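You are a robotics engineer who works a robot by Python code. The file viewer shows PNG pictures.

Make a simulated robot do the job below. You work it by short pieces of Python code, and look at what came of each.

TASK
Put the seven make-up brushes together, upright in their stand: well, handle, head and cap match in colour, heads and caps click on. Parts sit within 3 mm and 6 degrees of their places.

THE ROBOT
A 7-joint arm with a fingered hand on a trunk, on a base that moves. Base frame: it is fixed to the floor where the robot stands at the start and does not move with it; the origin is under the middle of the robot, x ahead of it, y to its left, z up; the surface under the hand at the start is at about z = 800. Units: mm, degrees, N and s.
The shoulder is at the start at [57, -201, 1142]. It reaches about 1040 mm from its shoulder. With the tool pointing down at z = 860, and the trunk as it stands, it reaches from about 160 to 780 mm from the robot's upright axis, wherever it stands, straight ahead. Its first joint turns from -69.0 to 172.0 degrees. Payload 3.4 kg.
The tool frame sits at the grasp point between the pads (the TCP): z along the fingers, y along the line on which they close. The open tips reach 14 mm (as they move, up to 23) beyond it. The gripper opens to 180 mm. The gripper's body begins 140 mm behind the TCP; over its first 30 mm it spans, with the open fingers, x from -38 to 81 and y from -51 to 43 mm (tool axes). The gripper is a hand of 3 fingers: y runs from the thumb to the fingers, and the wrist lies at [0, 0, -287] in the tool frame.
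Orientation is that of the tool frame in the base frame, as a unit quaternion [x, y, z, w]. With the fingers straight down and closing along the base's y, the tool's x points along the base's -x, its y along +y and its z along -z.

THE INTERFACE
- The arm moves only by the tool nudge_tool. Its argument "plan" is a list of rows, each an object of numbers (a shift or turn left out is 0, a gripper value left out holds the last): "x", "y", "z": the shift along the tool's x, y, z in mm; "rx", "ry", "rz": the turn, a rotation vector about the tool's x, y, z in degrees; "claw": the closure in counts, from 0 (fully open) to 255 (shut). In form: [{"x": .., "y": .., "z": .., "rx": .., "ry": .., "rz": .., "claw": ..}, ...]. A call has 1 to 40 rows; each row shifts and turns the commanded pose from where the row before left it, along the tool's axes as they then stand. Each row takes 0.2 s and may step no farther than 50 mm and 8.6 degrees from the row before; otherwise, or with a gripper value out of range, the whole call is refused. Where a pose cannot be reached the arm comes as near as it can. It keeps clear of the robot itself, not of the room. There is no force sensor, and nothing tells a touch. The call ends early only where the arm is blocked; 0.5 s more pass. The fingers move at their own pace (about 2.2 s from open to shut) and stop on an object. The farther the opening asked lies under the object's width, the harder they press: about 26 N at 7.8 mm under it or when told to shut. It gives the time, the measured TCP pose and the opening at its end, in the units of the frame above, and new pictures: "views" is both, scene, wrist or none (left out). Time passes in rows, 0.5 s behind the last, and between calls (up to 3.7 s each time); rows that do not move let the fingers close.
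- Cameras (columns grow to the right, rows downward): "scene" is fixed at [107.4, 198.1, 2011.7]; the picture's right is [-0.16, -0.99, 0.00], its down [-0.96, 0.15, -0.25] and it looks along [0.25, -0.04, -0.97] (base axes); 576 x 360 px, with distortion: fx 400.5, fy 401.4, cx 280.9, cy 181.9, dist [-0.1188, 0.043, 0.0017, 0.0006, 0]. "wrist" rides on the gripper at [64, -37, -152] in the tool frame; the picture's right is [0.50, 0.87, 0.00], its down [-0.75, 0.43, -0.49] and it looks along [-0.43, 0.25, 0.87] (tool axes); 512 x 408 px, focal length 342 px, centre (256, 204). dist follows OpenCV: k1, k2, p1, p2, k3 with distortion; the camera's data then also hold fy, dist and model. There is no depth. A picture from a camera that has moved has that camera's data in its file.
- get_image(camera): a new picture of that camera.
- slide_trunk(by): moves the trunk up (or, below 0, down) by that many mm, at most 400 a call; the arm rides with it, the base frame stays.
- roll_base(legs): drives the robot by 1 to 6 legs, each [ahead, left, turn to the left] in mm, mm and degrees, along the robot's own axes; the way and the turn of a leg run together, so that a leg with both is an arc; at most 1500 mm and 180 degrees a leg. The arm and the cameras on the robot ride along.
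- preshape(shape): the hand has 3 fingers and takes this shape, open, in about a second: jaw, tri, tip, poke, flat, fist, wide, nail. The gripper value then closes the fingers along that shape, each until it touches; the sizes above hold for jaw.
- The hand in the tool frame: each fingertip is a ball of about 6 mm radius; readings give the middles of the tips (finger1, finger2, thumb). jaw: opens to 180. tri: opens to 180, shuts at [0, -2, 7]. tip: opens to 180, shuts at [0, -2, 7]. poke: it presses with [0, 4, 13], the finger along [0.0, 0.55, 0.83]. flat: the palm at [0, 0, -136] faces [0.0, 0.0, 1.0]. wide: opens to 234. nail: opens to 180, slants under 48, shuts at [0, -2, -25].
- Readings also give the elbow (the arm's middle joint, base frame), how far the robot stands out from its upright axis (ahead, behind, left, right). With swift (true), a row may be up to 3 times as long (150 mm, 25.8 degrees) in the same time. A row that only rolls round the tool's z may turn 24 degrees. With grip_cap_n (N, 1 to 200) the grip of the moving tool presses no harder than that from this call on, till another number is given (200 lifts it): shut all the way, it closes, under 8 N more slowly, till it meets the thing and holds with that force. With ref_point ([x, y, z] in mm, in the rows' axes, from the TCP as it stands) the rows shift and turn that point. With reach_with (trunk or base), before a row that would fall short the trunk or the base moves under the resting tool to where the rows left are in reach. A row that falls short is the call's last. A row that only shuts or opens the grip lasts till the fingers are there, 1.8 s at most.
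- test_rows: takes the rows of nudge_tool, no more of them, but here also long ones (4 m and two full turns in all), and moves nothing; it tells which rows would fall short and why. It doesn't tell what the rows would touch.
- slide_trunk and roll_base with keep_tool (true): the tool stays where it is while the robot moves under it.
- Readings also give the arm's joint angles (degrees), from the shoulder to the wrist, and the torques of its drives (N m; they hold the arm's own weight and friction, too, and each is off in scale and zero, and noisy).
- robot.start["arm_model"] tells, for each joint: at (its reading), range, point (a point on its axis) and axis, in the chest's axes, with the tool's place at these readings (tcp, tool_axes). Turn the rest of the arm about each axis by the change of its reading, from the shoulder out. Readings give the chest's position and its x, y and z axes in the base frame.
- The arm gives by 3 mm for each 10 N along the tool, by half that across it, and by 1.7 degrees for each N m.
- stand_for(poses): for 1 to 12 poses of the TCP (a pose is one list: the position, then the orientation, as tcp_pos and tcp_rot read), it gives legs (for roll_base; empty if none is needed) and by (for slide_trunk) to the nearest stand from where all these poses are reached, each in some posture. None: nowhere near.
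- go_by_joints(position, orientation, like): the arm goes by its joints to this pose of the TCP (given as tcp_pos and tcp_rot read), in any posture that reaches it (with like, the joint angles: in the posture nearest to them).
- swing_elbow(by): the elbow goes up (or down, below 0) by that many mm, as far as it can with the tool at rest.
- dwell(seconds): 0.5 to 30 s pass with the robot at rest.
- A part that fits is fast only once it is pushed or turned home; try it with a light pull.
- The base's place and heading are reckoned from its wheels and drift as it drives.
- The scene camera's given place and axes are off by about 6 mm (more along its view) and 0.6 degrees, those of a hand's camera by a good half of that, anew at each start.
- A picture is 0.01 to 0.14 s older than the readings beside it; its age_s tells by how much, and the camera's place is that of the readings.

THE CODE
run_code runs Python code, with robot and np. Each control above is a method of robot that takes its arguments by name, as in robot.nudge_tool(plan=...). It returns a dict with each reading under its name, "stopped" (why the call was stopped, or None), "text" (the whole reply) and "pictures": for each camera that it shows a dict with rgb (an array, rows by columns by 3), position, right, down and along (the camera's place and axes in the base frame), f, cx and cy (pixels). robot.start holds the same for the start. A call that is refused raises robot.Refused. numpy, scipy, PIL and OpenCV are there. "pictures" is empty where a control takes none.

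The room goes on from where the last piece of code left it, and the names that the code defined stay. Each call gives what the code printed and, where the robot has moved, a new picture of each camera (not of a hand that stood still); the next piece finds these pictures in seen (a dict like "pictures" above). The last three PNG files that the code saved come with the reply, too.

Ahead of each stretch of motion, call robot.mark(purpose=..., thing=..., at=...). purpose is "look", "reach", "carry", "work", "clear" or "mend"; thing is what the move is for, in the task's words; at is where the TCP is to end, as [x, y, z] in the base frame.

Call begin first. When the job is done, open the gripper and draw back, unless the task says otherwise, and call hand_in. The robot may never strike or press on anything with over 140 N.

Request:
begin()

```text
The code runs in /workdir/runs/start0.
time_s: 0.0
tcp_pos: [569.2, -90.3, 1047.8]
tcp_rot: [0.0, 1.0, 0.0, 0.0]
gripper_width: 179.9
shape: jaw
fingertips: [[82.3, 47.7, 6.8], [-82.4, 47.6, 6.8], [0.3, -96.1, 7.3]]
joint angles: [102.5, 29.7, -67.7, 82.4, -88.7, 115.3, 144.0]
joint torques: [23.63, 0.07, 9.65, -1.21, 1.09, 0.09, -0.05]
elbow: [401.0, -367.5, 1185.5]
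trunk travel left (down, up): [-250.0, 292.0]
robot x, y, heading: [1.7, 0.3, 0.1]
stands out: [679.0, 255.0, 238.0, 454.0]
chest position: [40.9, -3.9, 1142.3]
chest axes: [[0.9918, 0.0004, -0.1277], [0.0, 1.0, 0.0035], [0.1277, -0.0034, 0.9918]]
at 0 s; pictures: scene, wrist
```

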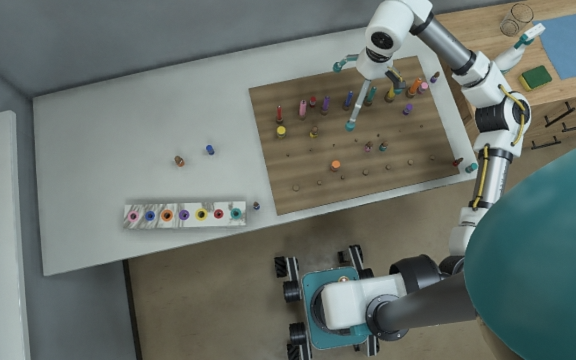

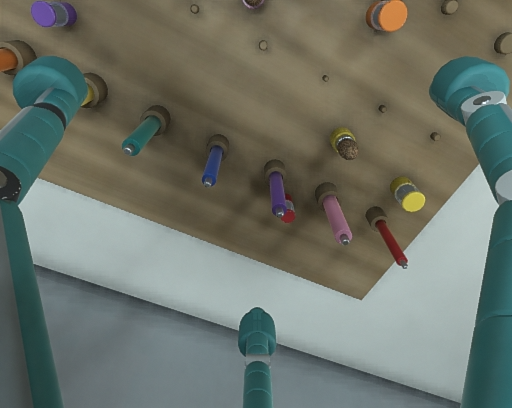

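```python
from PIL import Image
import cv2, json
print(robot.start.keys())
for k,v in robot.start.items():
    if k not in('pictures',): print(k, v)
P=robot.start['pictures']
for c in P:
    print(c,{k:v for k,v in P[c].items() if k!='rgb'})
def up(img,box,s,fn):
    x0,y0,x1,y1=box
    Image.fromarray(img[y0:y1,x0:x1]).resize(((x1-x0)*s,(y1-y0)*s),Image.LANCZOS).save(fn)
sc=P['scene']['rgb']
up(sc,(240,40,490,220),6,'a.png')
up(sc,(110,130,280,240),8,'b.png')
up(P['wrist']['rgb'],(0,0,512,408),3,'c.png')
```

```text
dict_keys(['stopped', 'text', 'time_s', 'tcp_pos', 'tcp_rot', 'gripper_width', 'shape', 'fingertips', 'joint angles', 'joint torques', 'elbow', 'trunk travel left (down, up)', 'robot x, y, heading', 'stands out', 'chest position', 'chest axes', 'pictures', 'arm_model'])
stopped None
text time_s: 0.0
tcp_pos: [569.2, -90.3, 1047.8]
tcp_rot: [0.0, 1.0, 0.0, 0.0]
gripper_width: 179.9
shape: jaw
fingertips: [[82.3, 47.7, 6.8], [-82.4, 47.6, 6.8], [0.3, -96.1, 7.3]]
joint angles: [102.5, 29.7, -67.7, 82.4, -88.7, 115.3, 144.0]
joint torques: [23.63, 0.07, 9.65, -1.21, 1.09, 0.09, -0.05]
elbow: [401.0, -367.5, 1185.5]
trunk travel left (down, up): [-250.0, 292.0]
robot x, y, heading: [1.7, 0.3, 0.1]
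stands out: [679.0, 255.0, 238.0, 454.0]
chest position: [40.9, -3.9, 1142.3]
chest axes: [[0.9918, 0.0004, -0.1277], [0.0, 1.0, 0.0035], [0.1277, -0.0034, 0.9918]]
time_s 0.0
tcp_pos [569.2, -90.3, 1047.8]
tcp_rot [0.0, 1.0, 0.0, 0.0]
gripper_width 179.9
shape jaw
fingertips [[82.3, 47.7, 6.8], [-82.4, 47.6, 6.8], [0.3, -96.1, 7.3]]
joint angles [102.5, 29.7, -67.7, 82.4, -88.7, 115.3, 144.0]
joint torques [23.63, 0.07, 9.65, -1.21, 1.09, 0.09, -0.05]
elbow [401.0, -367.5, 1185.5]
trunk travel left (down, up) [-250.0, 292.0]
robot x, y, heading [1.7, 0.3, 0.1]
stands out [679.0, 255.0, 238.0, 454.0]
chest position [40.9, -3.9, 1142.3]
chest axes [[0.9918, 0.0004, -0.1277], [0.0, 1.0, 0.0035], [0.1277, -0.0034, 0.9918]]
arm_model {'at': [102.45, 29.65, -67.71, 82.44, -88.67, 115.32, 143.96], 'range': [[-66.0, 170.0], [-23.0, 147.0], [-147.0, 147.0], [2.0, 144.0], [-164.0, 164.0], [-115.0, 115.0], [-172.0, 172.0]], 'point': [[15.1, -122.1, 0.6], [15.1, -197.0, 0.8], [112.9, -254.1, 23.1], [352.9, -361.4, 90.0], [432.0, -297.2, 149.7], [492.8, -80.9, 260.6], [500.0, -81.3, 206.1]], 'axis': [[-0.0004, -1.0, 0.0034], [0.2197, -0.0034, -0.9756], [0.8476, -0.4944, 0.1926], [-0.3865, -0.3265, 0.8626], [0.4719, 0.7336, 0.4891], [-0.8012, 0.5883, -0.1094], [0.1309, -0.0061, -0.9914]], 'slides': [False, False, False, False, False, False, False], 'tcp': [530.4, -82.7, -24.1], 'tool_axes': [[-0.9914, 0.0, -0.1309], [0.0008, 1.0, -0.0061], [0.1309, -0.0061, -0.9914]]}
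scene {'position': array([ 107.4,  198.1, 2011.7]), 'right': array([-0.156 , -0.9878,  0.    ]), 'down': array([-0.9552,  0.1509, -0.2545]), 'along': array([ 0.2514, -0.0397, -0.9671]), 'f': 400.5, 'cx': 280.9, 'cy': 181.9, 'fy': 401.4, 'dist': array([-0.1188,  0.043 ,  0.0017,  0.0006,  0.    ]), 'model': 'radial', 'age_s': 0.049}
wrist {'position': array([ 505.3, -125.1, 1200.4]), 'right': array([-4.990e-01,  8.666e-01,  8.000e-04]), 'down': array([0.755 , 0.4343, 0.4913]), 'along': array([ 0.4254,  0.2457, -0.8711]), 'f': 342.0, 'cx': 256.0, 'cy': 204.0, 'age_s': 0.031}
at 0 s; pictures: a.png, b.png, c.png
```

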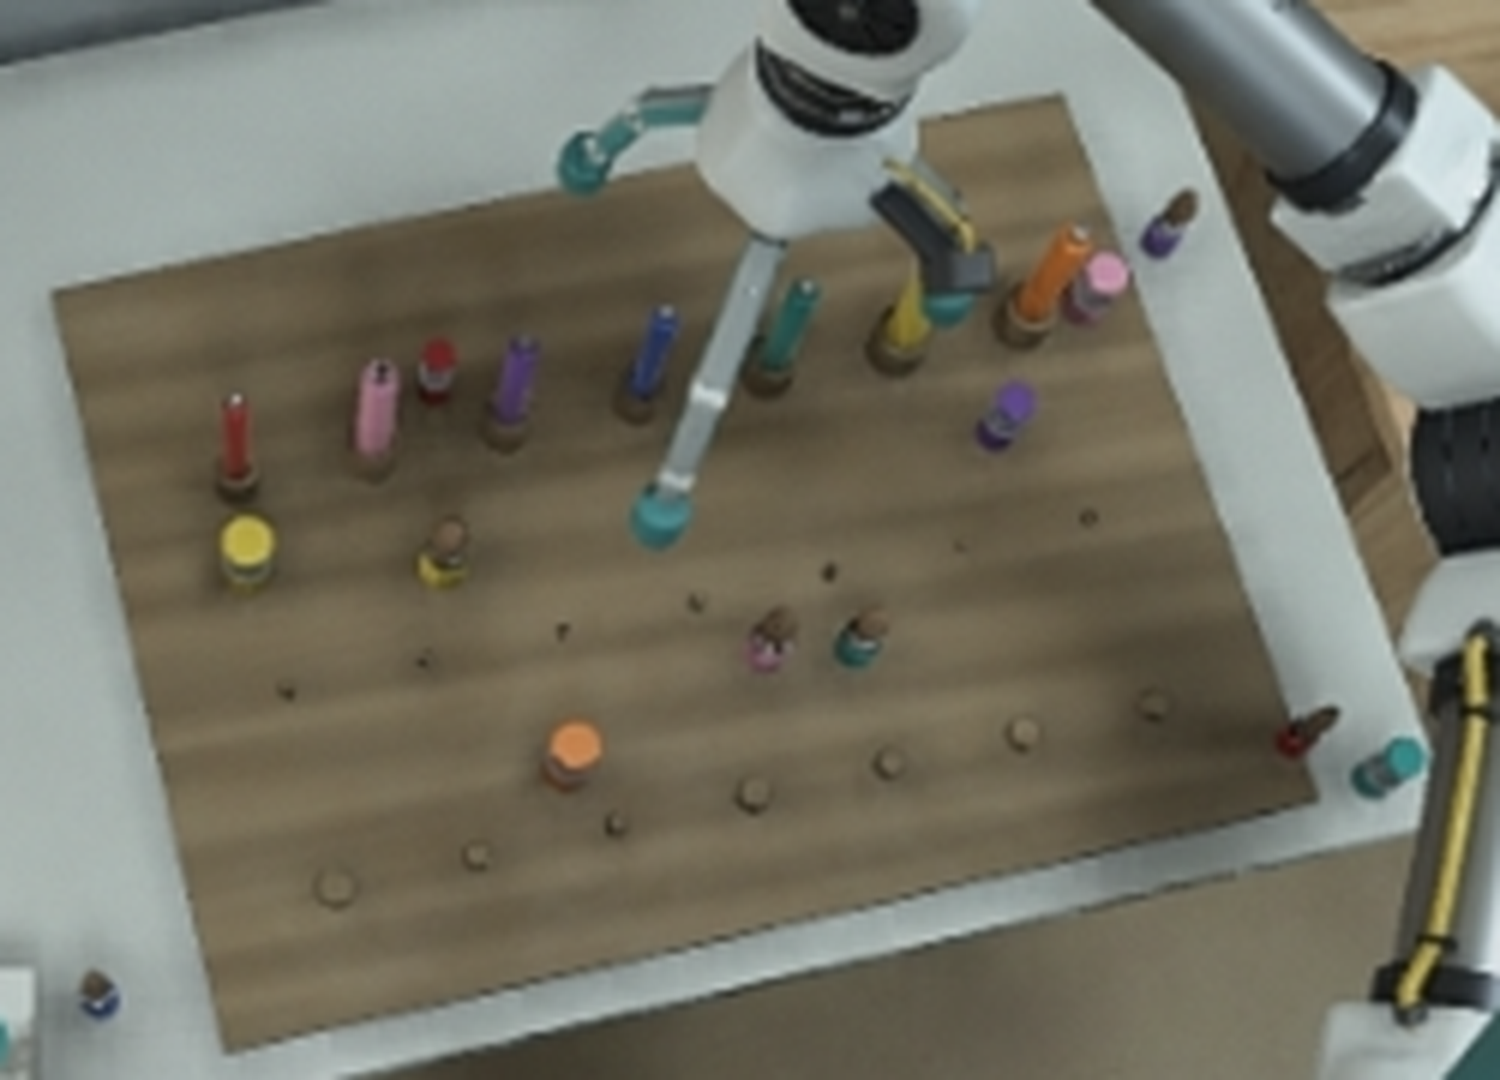

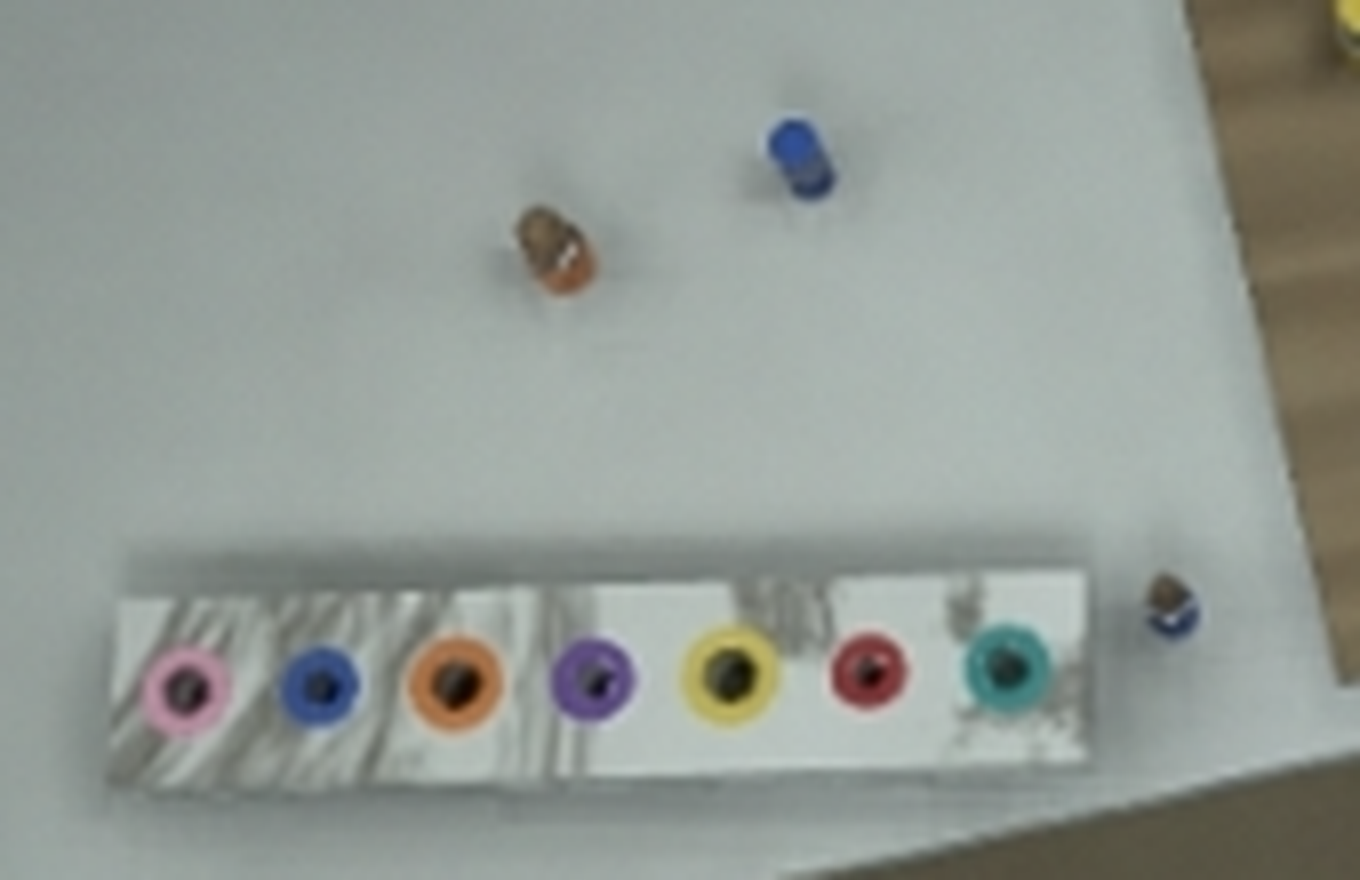

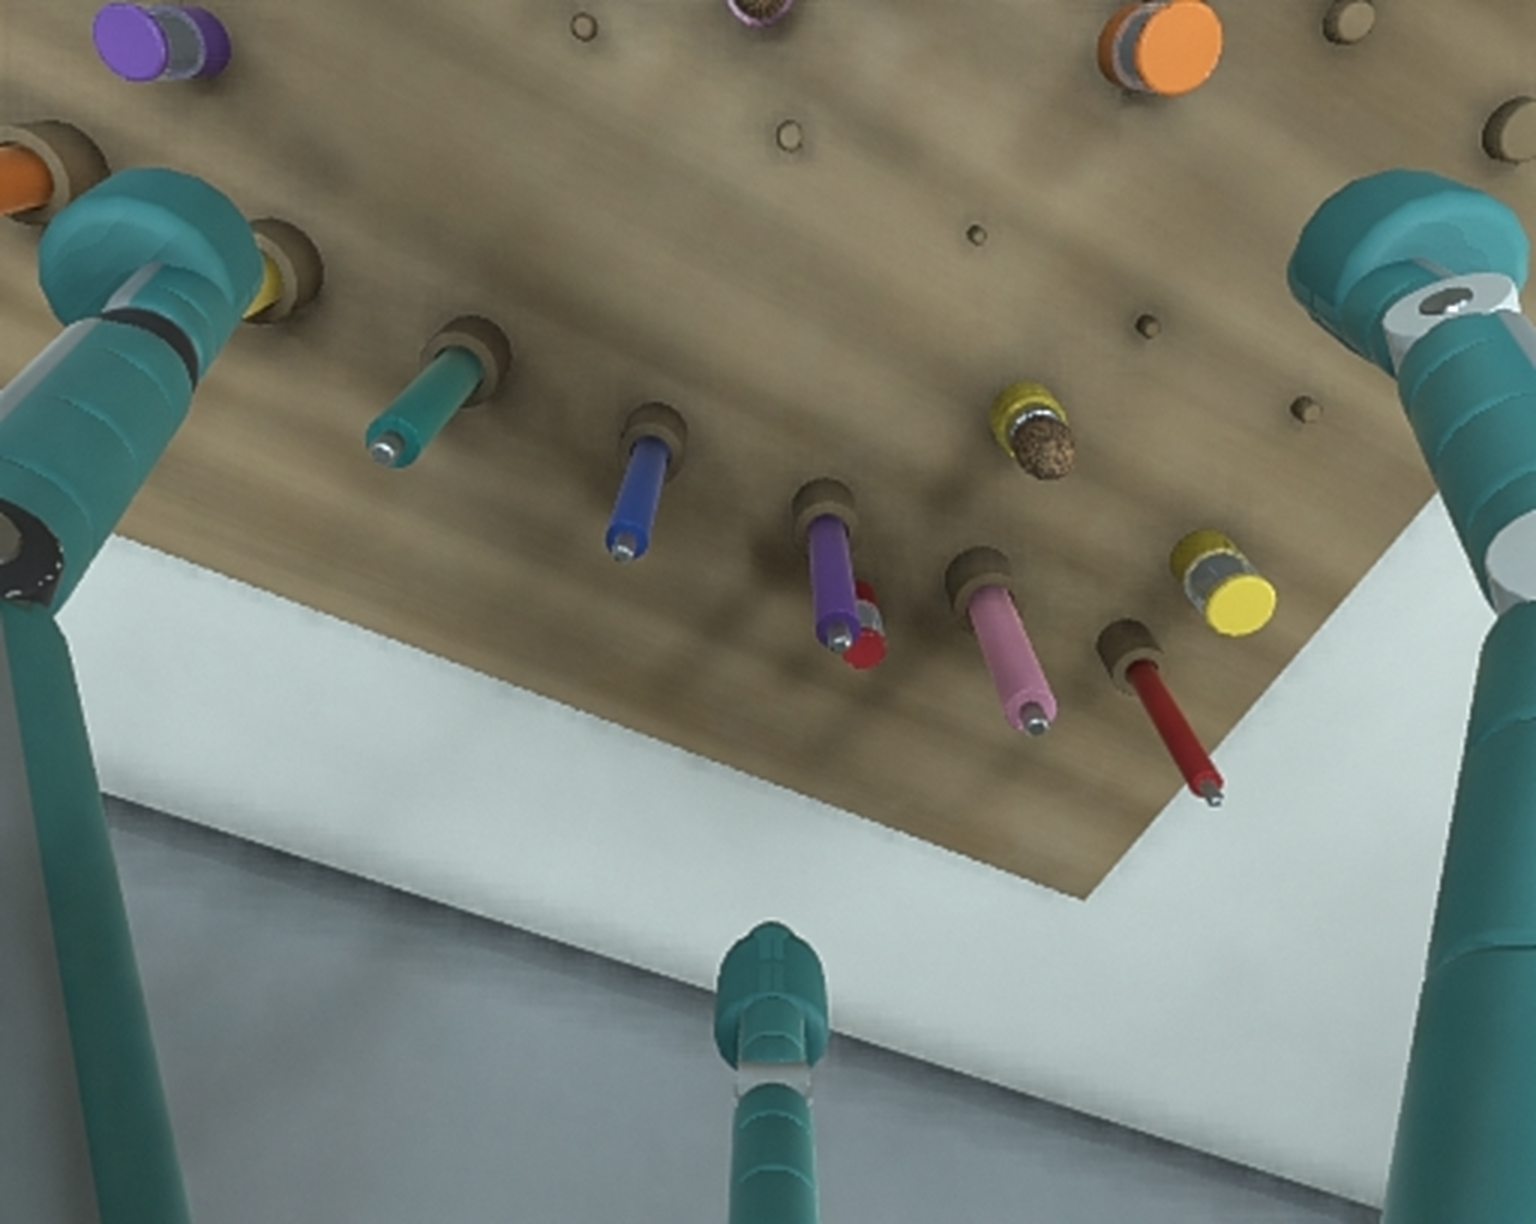

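```python
from scipy.spatial.transform import Rotation as Rot
np.set_printoptions(precision=1,suppress=True,linewidth=160)
def grab(cam,n=6):
    ims=[]
    for i in range(n):
        r=robot.get_image(camera=cam)
        p=r['pictures'][cam]
        ims.append(p['rgb'].astype(np.float32))
    p=dict(p); p['avg']=np.mean(ims,0); p['rgb']=np.clip(p['avg']+.5,0,255).astype(np.uint8)
    return p
S0=grab('scene',12); W0=grab('wrist',6)
print({k:v for k,v in W0.items() if k not in('rgb','avg')})
def ray(p,u,v):
    if 'dist' in p:
        K=np.array([[p['f'],0,p['cx']],[0,p['fy'],p['cy']],[0,0,1]])
        x,y=cv2.undistortPointsIter(np.array([[[u,v]]],float),K,np.array(p['dist']),None,None,(3,50,1e-9))[0,0]
    else:
        x=(u-p['cx'])/p['f'];y=(v-p['cy'])/p['f']
    d=x*np.array(p['right'])+y*np.array(p['down'])+np.array(p['along'])
    return np.array(p['position'],float),d/np.linalg.norm(d)
def onz(p,u,v,z):
    o,d=ray(p,u,v); return o+d*(z-o[2])/d[2]
def proj(p,X):
    X=np.atleast_2d(X)-p['position']
    x=X@p['right']/(X@p['along']);y=X@p['down']/(X@p['along'])
    if 'dist' in p:
        k1,k2,p1,p2,k3=p['dist'];r2=x*x+y*y;g=1+k1*r2+k2*r2**2+k3*r2**3
        x,y=x*g+2*p1*x*y+p2*(r2+2*x*x),y*g+p1*(r2+2*y*y)+2*p2*x*y
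    return np.stack([x*p['f']+p['cx'],y*p.get('fy',p['f'])+p['cy']],-1)
def tri(obs):
    A=np.zeros((3,3));b=np.zeros(3);R=[]
    for p,u,v in obs:
        o,d=ray(p,u,v);M=np.eye(3)-np.outer(d,d);A+=M;b+=M@o;R.append((M,o))
    X=np.linalg.solve(A,b);return X,[round(float(np.linalg.norm(M@(X-o))),1) for M,o in R]
def A(x,y): return (240+x/6-.5,40+y/6-.5)
def B(x,y): return (110+x/8-.5,130+y/8-.5)
def C(x,y): return (x/3-.5,y/3-.5)
for n,a,c in [('red pin',(235,400),(1214,798)),('pink pin',(380,370),(1037,724)),('purple pin',(524,343),(841,641)),('blue pin',(666,314),(624,552)),('teal pin',(807,287),(383,453)),('ycap',(248,541),(1241,604)),('ocap',(575,745),(1180,46)),('pcap',(1015,400),(131,42)),('rcap',(438,355),(864,648)),('yhead',(450,533),(1046,452)),('corner',(52,292),(1085,900)),('peg',(287,690),(1308,410)),('peg',(696,602),(790,136))]:
    print(n,*tri([(S0,*A(*a)),(W0,*C(*c))]))
for n,b in [('pink',(186,690)),('blue',(320,687)),('orange',(456,684)),('purple',(593,680)),('yellow',(730,676)),('red',(869,672)),('teal',(1008,668))]:
    print(n,onz(S0,*B(*b),840))
for n,b in [('ohead',(567,268)),('bcap',(811,176)),('bhead',(1173,615))]: print(n,onz(S0,*B(*b),800))
for n,a in [('rhead',(1292,742)),('tcap',(1372,780)),('purhead',(1160,242)),('pinkcap',(1085,305)),('pinkhead',(768,652)),('thead',(856,648)),('ohandle',(1022,325)),('yhandle',(896,352))]: print(n,onz(S0,*A(*a),800))
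for uv in [(33,98),(43,275),(478,178)]: print('table',onz(S0,*uv,800))
up(S0['rgb'],(240,40,490,220),6,'a.png')
up(S0['rgb'],(0,0,576,360),3,'b.png')
```

```text
{'position': array([ 505.3, -125.1, 1200.4]), 'right': array([-0.5,  0.9,  0. ]), 'down': array([0.8, 0.4, 0.5]), 'along': array([ 0.4,  0.2, -0.9]), 'f': 342.0, 'cx': 256.0, 'cy': 204.0, 'age_s': 0.031}
red pin [625.3 123.6 920.8] [3.0, 3.0]
pink pin [629.5  49.8 923. ] [3.2, 3.2]
purple pin [632.9 -23.8 925.2] [3.8, 3.8]
blue pin [635.3 -96.3 931.6] [4.1, 4.1]
teal pin [ 627.7 -162.3  956.8] [4.3, 4.3]
ycap [576.5 125.4 855.6] [3.4, 3.4]
ocap [443.4 -19.6 849.2] [4.0, 4.0]
pcap [ 619.8 -319.9  786.2] [1.0, 1.0]
rcap [662.8   9.5 860.8] [3.0, 3.0]
yhead [564.2  22.1 857. ] [3.6, 3.6]
corner [755.1 206.  816.1] [2.6, 2.6]
peg [507.1 116.7 815.7] [4.2, 4.2]
peg [ 524.5 -106.7  808. ] [4.9, 4.9]
pink [378.1 606.9 840. ]
blue [371.4 555.6 840. ]
orange [364.7 504.  840. ]
purple [358.3 452.5 840. ]
yellow [351.9 401.2 840. ]
red [345.4 349.6 840. ]
teal [338.9 298.1 840. ]
ohead [534.1 455.8 800. ]
bcap [556.9 354.6 800. ]
bhead [357.5 235.9 800. ]
rhead [ 396.8 -417.7  800. ]
tcap [ 369.3 -456.4  800. ]
purhead [ 699.5 -424.9  800. ]
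pinkcap [ 666.3 -370.3  800. ]
pinkhead [ 489.7 -144.6  800. ]
thead [ 484.7 -192.4  800. ]
ohandle [ 659.1 -330.8  800. ]
yhandle [ 652.8 -255.1  800. ]
table [856.8 955.7 800. ]
table [245.6 917.9 800. ]
table [ 336.7 -481.3  800. ]
at 0 s; pictures: a.png, b.png
```

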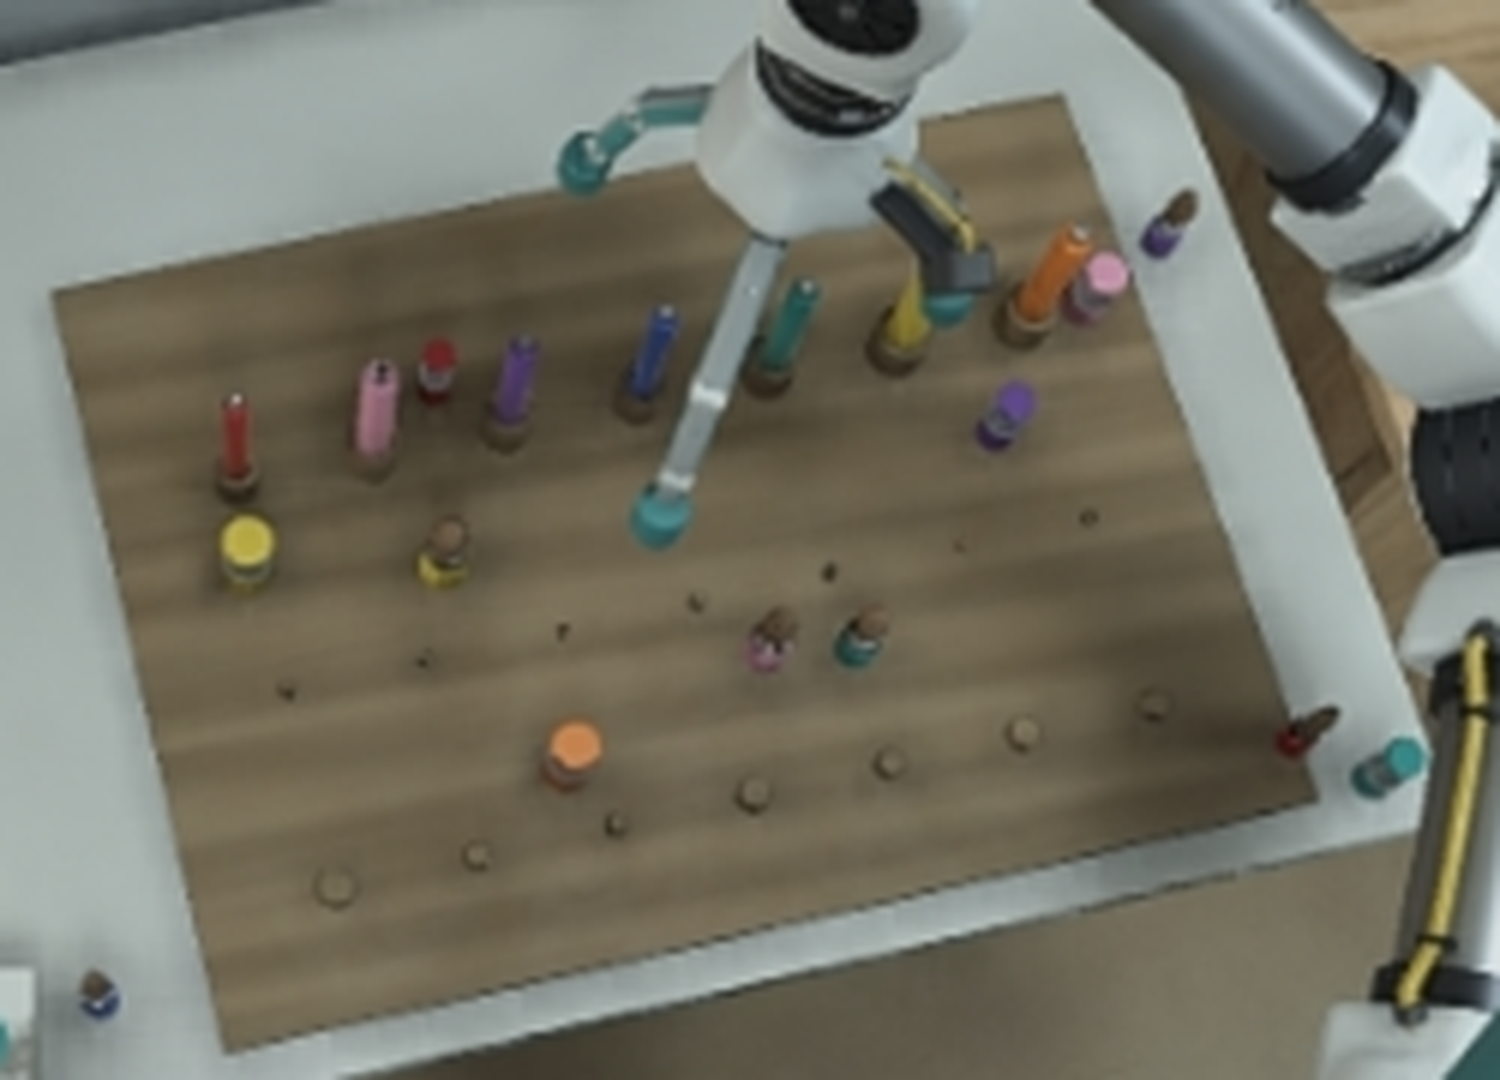

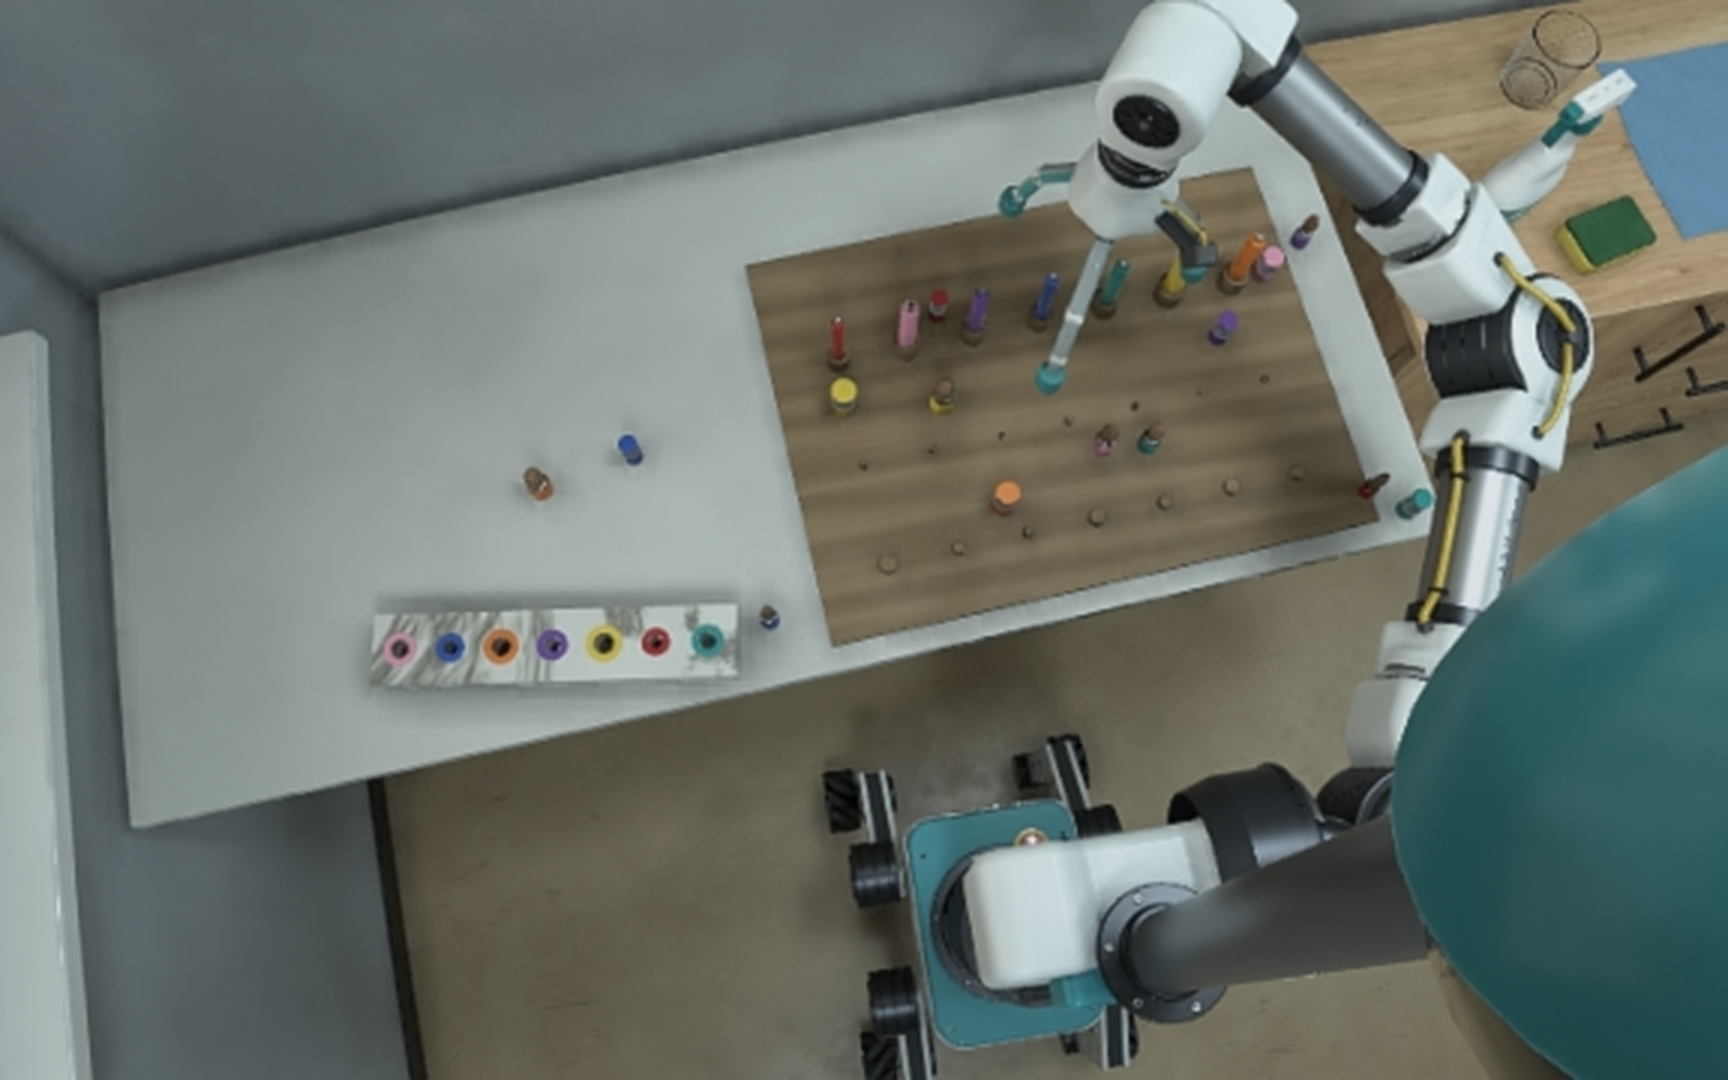

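```python
def Rdown(yaw): return Rot.from_euler('z',yaw,degrees=True)*Rot.from_quat([0,1,0,0])
def pose(x,y,z,yaw=0): return [float(x),float(y),float(z)]+[float(a) for a in Rdown(yaw).as_quat()]
for yaw in (0,60,-60):
    ps=[pose(378,607,900,yaw),pose(378,607,1050,yaw),pose(339,298,900,yaw),pose(339,298,1050,yaw),pose(695,-425,815,yaw),pose(695,-425,950,yaw),pose(365,-456,830,yaw),pose(655,-328,1000,yaw),pose(625,124,1000,yaw),pose(534,456,815,yaw),pose(357,236,815,yaw)]
    try:
        r=robot.stand_for(poses=ps); print(yaw,r['text'])
    except Exception as e: print(e)
AM=robot.start['arm_model']
q0=np.array(AM['at']);PT=np.array(AM['point']);AX=np.array(AM['axis']);AX/=np.linalg.norm(AX,axis=1)[:,None];RG=np.array(AM['range'])
def fk(q,full=False):
    R=np.eye(3);t=np.zeros(3);pts=[]
    for i in range(7):
        pts.append(R@PT[i]+t)
        Ri=Rot.from_rotvec(AX[i]*np.radians(q[i]-q0[i])).as_matrix()
        t=t+R@(PT[i]-Ri@PT[i]);R=R@Ri
    p=R@np.array(AM['tcp'])+t;Rt=R@np.array(AM['tool_axes']).T
    return (p,Rt,np.array(pts)) if full else (p,Rt)
cp=np.array(robot.start['chest position']);cR=np.array(robot.start['chest axes']).T
p,Rt,pts=fk(q0,True);print(cp+cR@p,(cR@Rt).round(3),cp+pts@cR.T)
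for q4 in (2,10,20,30,45,60,82,110,144):
    q=q0.copy();q[3]=q4;p,Rt,pts=fk(q,True);print(q4,np.linalg.norm(pts[5]-pts[1]))
up(W0['rgb'],(0,40,130,240),6,'a.png');up(W0['rgb'],(400,40,512,240),6,'b.png');up(S0['rgb'],(320,20,430,140),10,'c.png')
```

```text
0 legs: [[75.0, 75.0, 0.0], [0.0, 0.0, 60.0]]
by: 0.0
60 legs: [[75.0, 75.0, 0.0], [0.0, 0.0, 60.0]]
by: 0.0
-60 legs: [[75.0, 75.0, 0.0], [0.0, 0.0, 60.0]]
by: 0.0
[ 563.9  -86.3 1050.4] [[-1.  0.  0.]
 [ 0.  1. -0.]
 [-0. -0. -1.]] [[  56.  -126.  1140.5]
 [  56.  -200.9 1140.5]
 [ 155.8 -258.  1149.9]
 [ 402.4 -365.5 1185.2]
 [ 488.5 -301.4 1234.6]
 [ 562.9  -85.5 1337.5]
 [ 563.1  -85.7 1282.6]]
2 742.7823063578186
10 739.7381700005748
20 730.876429534196
30 716.4615363503056
45 684.6797065275642
60 641.2082677539876
82 557.9184265919703
110 422.90856049803244
144 226.75108597024166
at 0 s; pictures: scene, wrist, a.png, b.png, c.png
```

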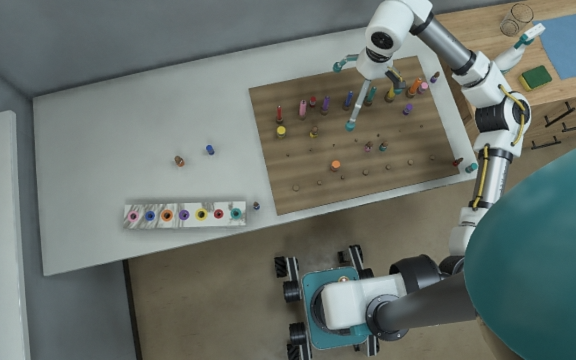

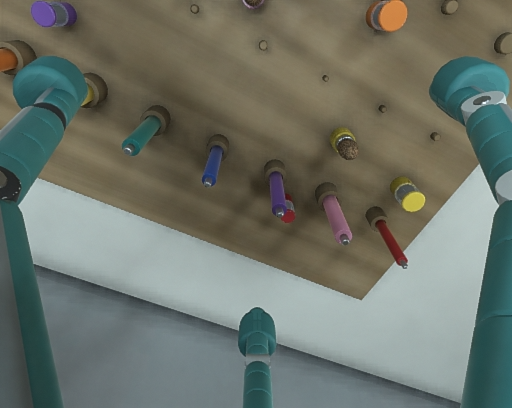

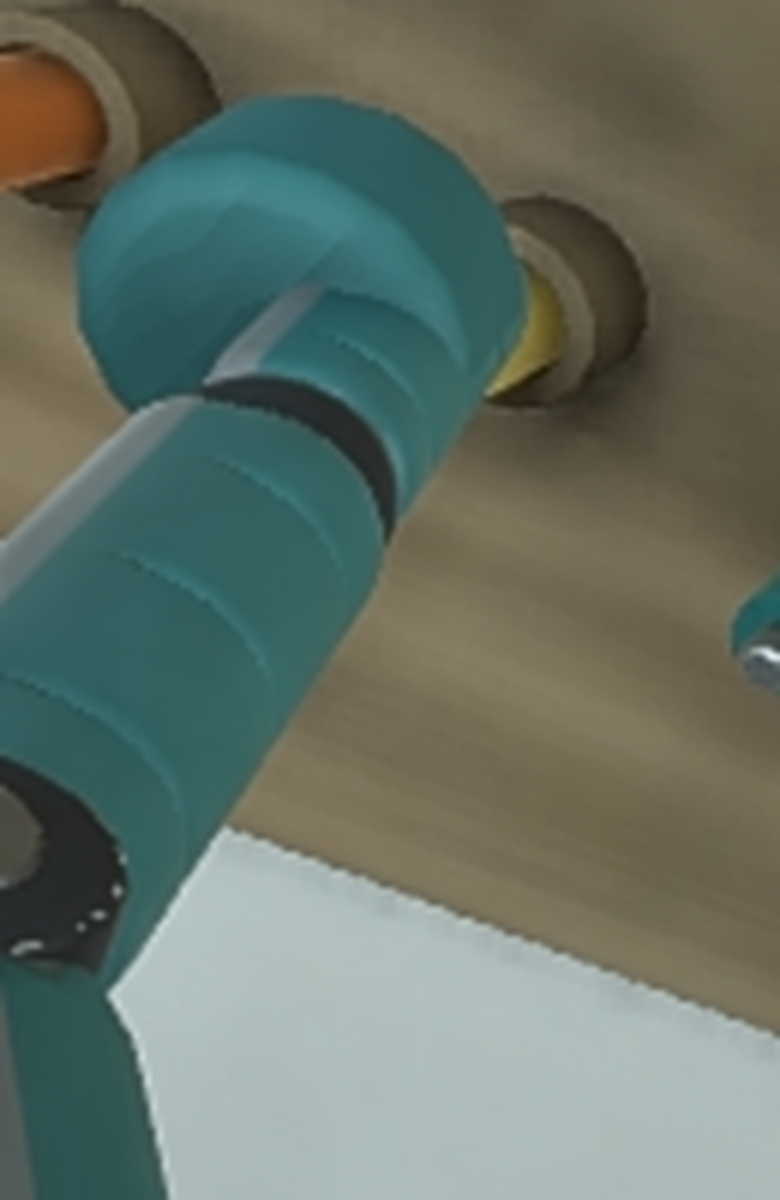

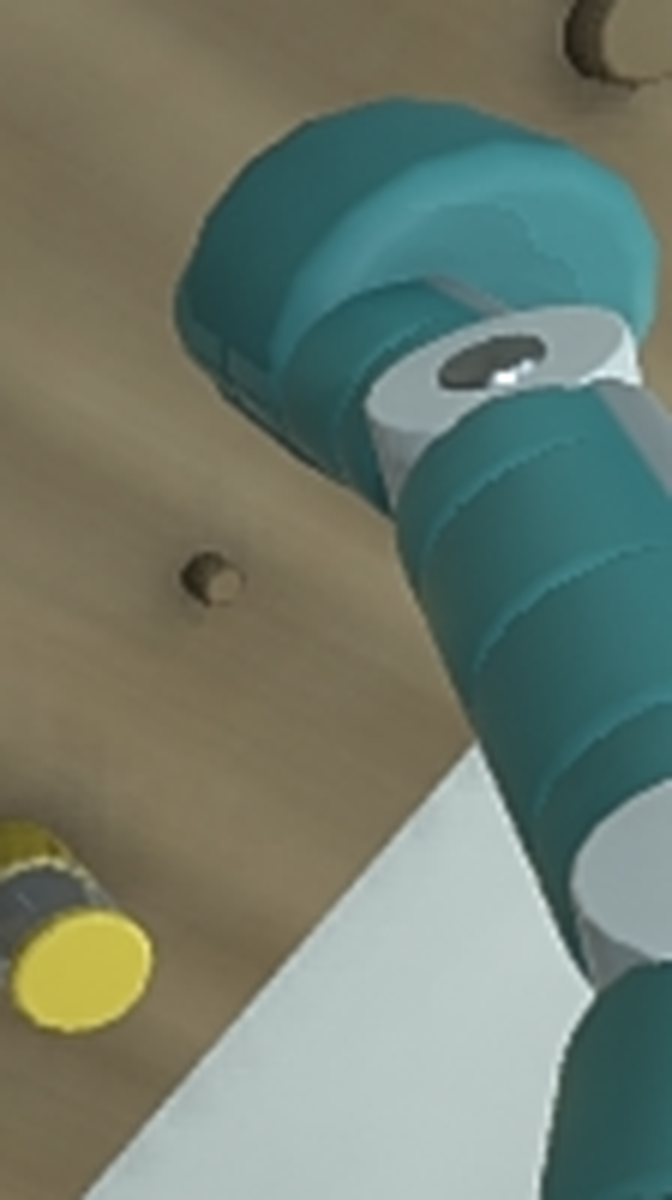

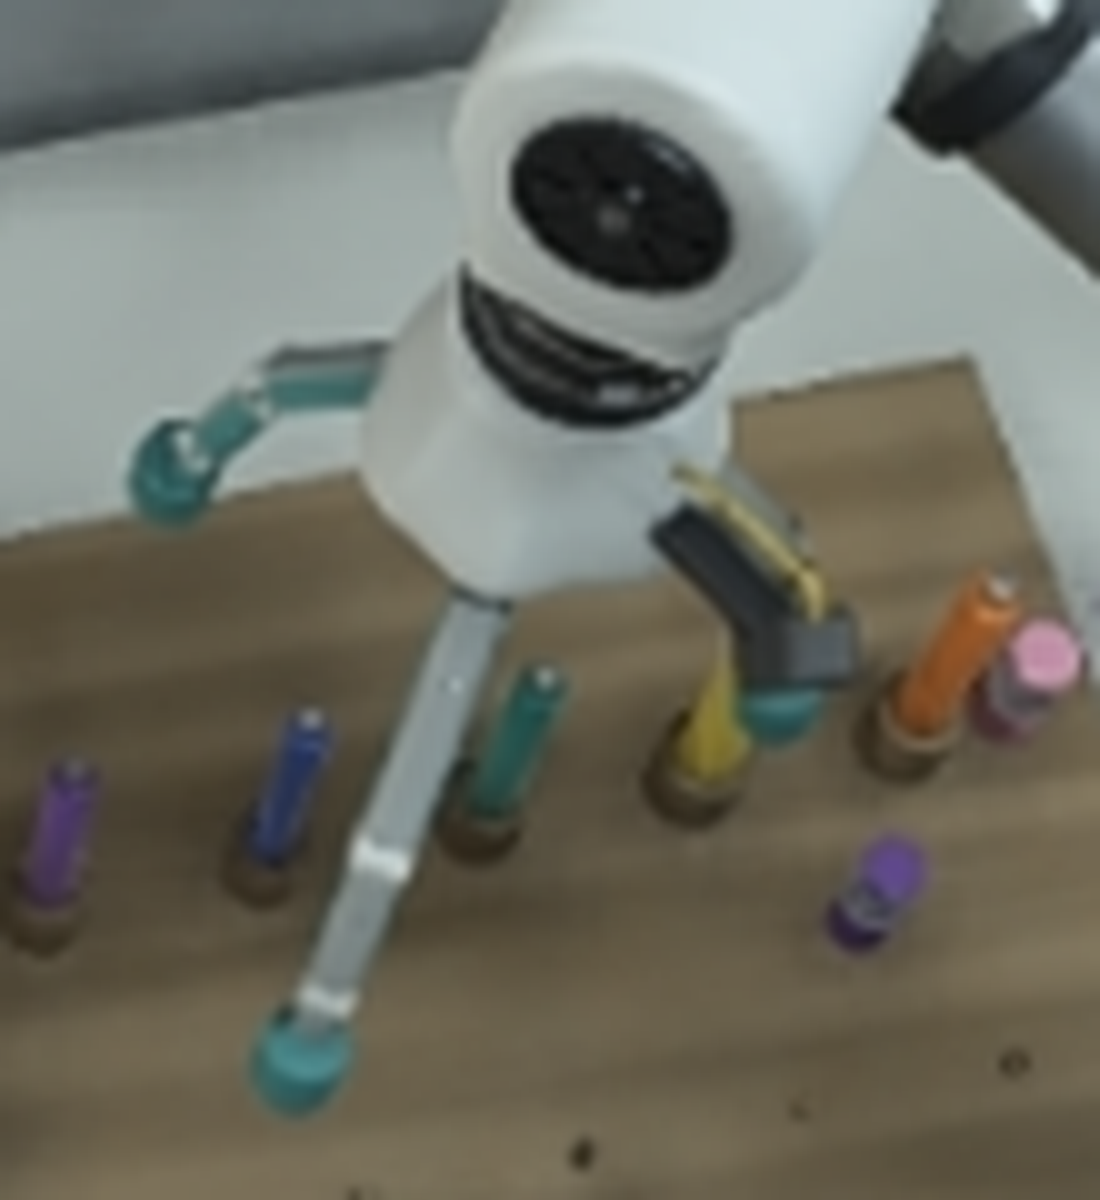

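```python
from scipy.optimize import least_squares
def rv(a,th):
    K=np.array([[0,-a[2],a[1]],[a[2],0,-a[0]],[-a[1],a[0],0]]);return np.eye(3)+np.sin(th)*K+(1-np.cos(th))*K@K
TCP0=np.array(AM['tcp']);RT0=np.array(AM['tool_axes']).T
def fkj(q):
    R=np.eye(3);t=np.zeros(3);pts=[];ax=[]
    for i in range(7):
        pts.append(R@PT[i]+t);ax.append(R@AX[i])
        Ri=rv(AX[i],np.radians(q[i]-q0[i]));t=t+R@(PT[i]-Ri@PT[i]);R=R@Ri
    p=R@TCP0+t;pts=np.array(pts);ax=np.array(ax)
    J=np.vstack([np.cross(ax,p-pts).T,300*ax.T])
    return p,R@RT0,J,pts
mid=RG.mean(1);half=(RG[:,1]-RG[:,0])/2
def ik(p,R,q,it=60):
    q=q.copy()
    for k in range(it):
        pp,RR,J,pts=fkj(q)
        e=np.r_[p-pp,300*Rot.from_matrix(R@RR.T).as_rotvec()]
        Ji=J.T@np.linalg.inv(J@J.T+100*np.eye(6))
        s=(q-mid)/half
        g=-0.15*s**5
        dq=Ji@e+(np.eye(7)-np.linalg.pinv(J)@J)@g
        dq*=min(1,0.25/np.abs(dq).max())
        q=np.clip(q+np.degrees(dq),RG[:,0],RG[:,1])
    return q,np.linalg.norm(e),pts
pts_t={'pinkwell':(378,607,910),'pinkwellHi':(378,607,1040),'tealwell':(339,298,910),'tealHi':(339,298,1040),'bhead':(357,236,815),'ohead':(534,456,815),'redH':(625,124,1000),'ocap':(443,-20,840),'orH':(655,-328,1000),'purhead':(695,-425,812),'tcap':(365,-456,835)}
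def evalstand(bx,by,hd,dz,yaw=142.8,verbose=False):
    Rz=Rot.from_euler('z',hd,degrees=True).as_matrix()
    c=np.array([bx,by,dz])+Rz@cp;Rc=Rz@cR
    worst=99;q=q0.copy();q[6]=30
    for n,p in pts_t.items():
        q,e,pts=ik(Rc.T@(np.array(p)-c),Rc.T@Rdown(yaw).as_matrix(),q,40)
        m=np.minimum(q-RG[:,0],RG[:,1]-q)
        if verbose: print('  ',n,q.round(),round(e,1),'elbow',(c+Rc@pts[3]).round())
        worst=min(worst,m.min() if e<2 else -e)
    return round(worst,1)
for st in [(20,80,45),(40,170,20),(30,120,35),(75,75,60),(20,100,40)]:
    print(st,[evalstand(*st,dz) for dz in (0,60,120,180)])
evalstand(20,100,40,120,verbose=True)
```

```text
(20, 80, 45) [np.float64(-49.2), np.float64(-8.6), np.float64(3.5), np.float64(3.3)]
(40, 170, 20) [np.float64(2.1), np.float64(5.5), np.float64(5.6), np.float64(5.1)]
(30, 120, 35) [np.float64(-17.0), np.float64(4.5), np.float64(9.1), np.float64(13.7)]
(75, 75, 60) [np.float64(-151.4), np.float64(-160.9), np.float64(-176.5), np.float64(1.5)]
(20, 100, 40) [np.float64(-34.5), np.float64(1.6), np.float64(8.3), np.float64(8.5)]
   pinkwell [ 94.  -2. -95.  56. -90.  84.  45.] 0.0 elbow [ 458.  261. 1235.]
   pinkwellHi [108.  -2. -98.  56. -77.  89.  44.] 0.0 elbow [ 454.  258. 1326.]
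   tealwell [  98.   36. -102.  123.  -95.   80.   74.] 0.0 elbow [ 574.   37. 1262.]
   tealHi [114.  37. -98. 123. -77.  85.  71.] 0.0 elbow [ 565.   23. 1350.]
   bhead [  83.   47. -101.  125. -111.   78.   69.] 0.0 elbow [ 570.  -38. 1185.]
   ohead [ 86.  25. -96.  70. -96.  77.  34.] 0.0 elbow [ 549.  110. 1187.]
   redH [100.  76. -89. 104. -89.  93.  15.] 0.0 elbow [ 523. -217. 1267.]
   ocap [  63.  102.  -86.  135. -107.   64.   25.] 0.0 elbow [ 409. -336. 1289.]
   orH [ 56. 122. -76.  83. -66.  72. -53.] 0.0 elbow [ 312. -364. 1382.]
   purhead [  47.  102. -100.   56.  -39.   52.  -79.] 0.0 elbow [ 409. -335. 1297.]
   tcap [  55.  139. -130.  101.  -40.   27.  -96.] 0.0 elbow [ 202. -365. 1429.]
at 0 s; pictures: none, as the robot has not moved
```

```python
import time
t=time.time()
for st in [(30,150,25),(30,150,30),(30,130,30),(50,150,28),(10,150,30),(50,170,25),(60,140,30)]:
    print(st,[float(evalstand(*st,dz)) for dz in (100,160)],round(time.time()-t))
evalstand(45,145,30,130,verbose=True)
```

```text
(30, 150, 25) [8.9, 8.6] 0
(30, 150, 30) [9.8, 14.2] 1
(30, 130, 30) [9.6, 11.7] 1
(50, 150, 28) [7.4, 11.7] 1
(10, 150, 30) [13.0, 15.8] 1
(50, 170, 25) [8.9, 11.1] 2
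(60, 140, 30) [5.0, 9.5] 2
   pinkwell [ 93.  -9. -96.  61. -91.  83.  47.] 0.0 elbow [ 472.  265. 1240.]
   pinkwellHi [108.  -9. -98.  61. -76.  87.  46.] 0.0 elbow [ 469.  262. 1338.]
   tealwell [  99.   28. -104.  125.  -97.   78.   75.] 0.0 elbow [ 577.   43. 1272.]
   tealHi [114.  30. -97. 126. -78.  82.  71.] 0.0 elbow [ 567.   26. 1367.]
   bhead [  83.   39. -105.  127. -113.   78.   69.] 0.0 elbow [ 569.  -39. 1187.]
   ohead [ 86.  17. -98.  73. -98.  76.  35.] 0.0 elbow [ 555.  111. 1191.]
   redH [101.  68. -93. 105. -88.  91.  14.] 0.0 elbow [ 515. -215. 1282.]
   ocap [  64.   96.  -87.  135. -109.   67.   20.] 0.0 elbow [ 381. -338. 1277.]
   orH [ 54. 113. -67.  81. -71.  76. -54.] 0.0 elbow [ 307. -358. 1363.]
   purhead [ 42.  94. -82.  50. -53.  59. -77.] 0.0 elbow [ 393. -332. 1268.]
   tcap [  51.  131. -122.   97.  -39.   28.  -98.] 0.0 elbow [ 201. -355. 1425.]
at 0 s; pictures: none, as the robot has not moved
```

```python
def show(r):
    print({k:r[k] for k in ('stopped','time_s','tcp_pos','tcp_rot','gripper_width','joint angles','elbow') if k in r})
robot.mark(purpose='reach',thing='brush handles',at=[569,-90,1048])
r=robot.slide_trunk(by=130,keep_tool=True);print(r['text'])
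if not r['stopped']:
    r=robot.roll_base(legs=[[68,139,30]],keep_tool=True);print(r['text'])
LAST=r
```

```text
time_s: 2.5
tcp_pos: [568.9, -88.7, 1046.9]
tcp_rot: [0.0, 1.0, 0.001, 0.0]
gripper_width: 179.9
shape: jaw
fingertips: [[82.3, 47.7, 6.8], [-82.4, 47.6, 6.8], [0.3, -96.1, 7.3]]
joint angles: [87.1, 31.3, -73.6, 82.9, -95.5, 103.6, 140.4]
joint torques: [23.94, 0.61, 10.4, -0.08, 1.09, 0.03, -0.07]
elbow: [370.0, -373.8, 1257.7]
trunk travel left (down, up): [-380.0, 162.0]
robot x, y, heading: [1.7, 0.3, 0.1]
stands out: [674.0, 255.0, 238.0, 461.0]
chest position: [10.7, -3.6, 1273.1]
chest axes: [[0.9997, 0.0001, -0.0254], [0.0, 1.0, 0.0034], [0.0254, -0.0034, 0.9997]]
time_s: 7.3
tcp_pos: [564.0, -99.0, 1047.4]
tcp_rot: [0.008, 1.0, 0.0, -0.001]
gripper_width: 179.9
shape: jaw
fingertips: [[82.3, 47.7, 6.8], [-82.4, 47.6, 6.8], [0.3, -96.1, 7.3]]
joint angles: [76.1, 97.1, -66.3, 110.0, -85.4, 97.5, 133.5]
joint torques: [6.28, 4.75, 10.29, -1.79, 1.13, 0.16, -0.04]
elbow: [321.1, -356.3, 1291.5]
trunk travel left (down, up): [-379.0, 163.0]
robot x, y, heading: [28.4, 149.2, 29.3]
stands out: [451.0, 283.0, 267.0, 658.0]
chest position: [39.4, 146.5, 1272.4]
chest axes: [[0.8734, 0.4865, -0.0237], [-0.4865, 0.8737, 0.006], [0.0236, 0.0062, 0.9997]]
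at 7 s; pictures: scene, wrist
```

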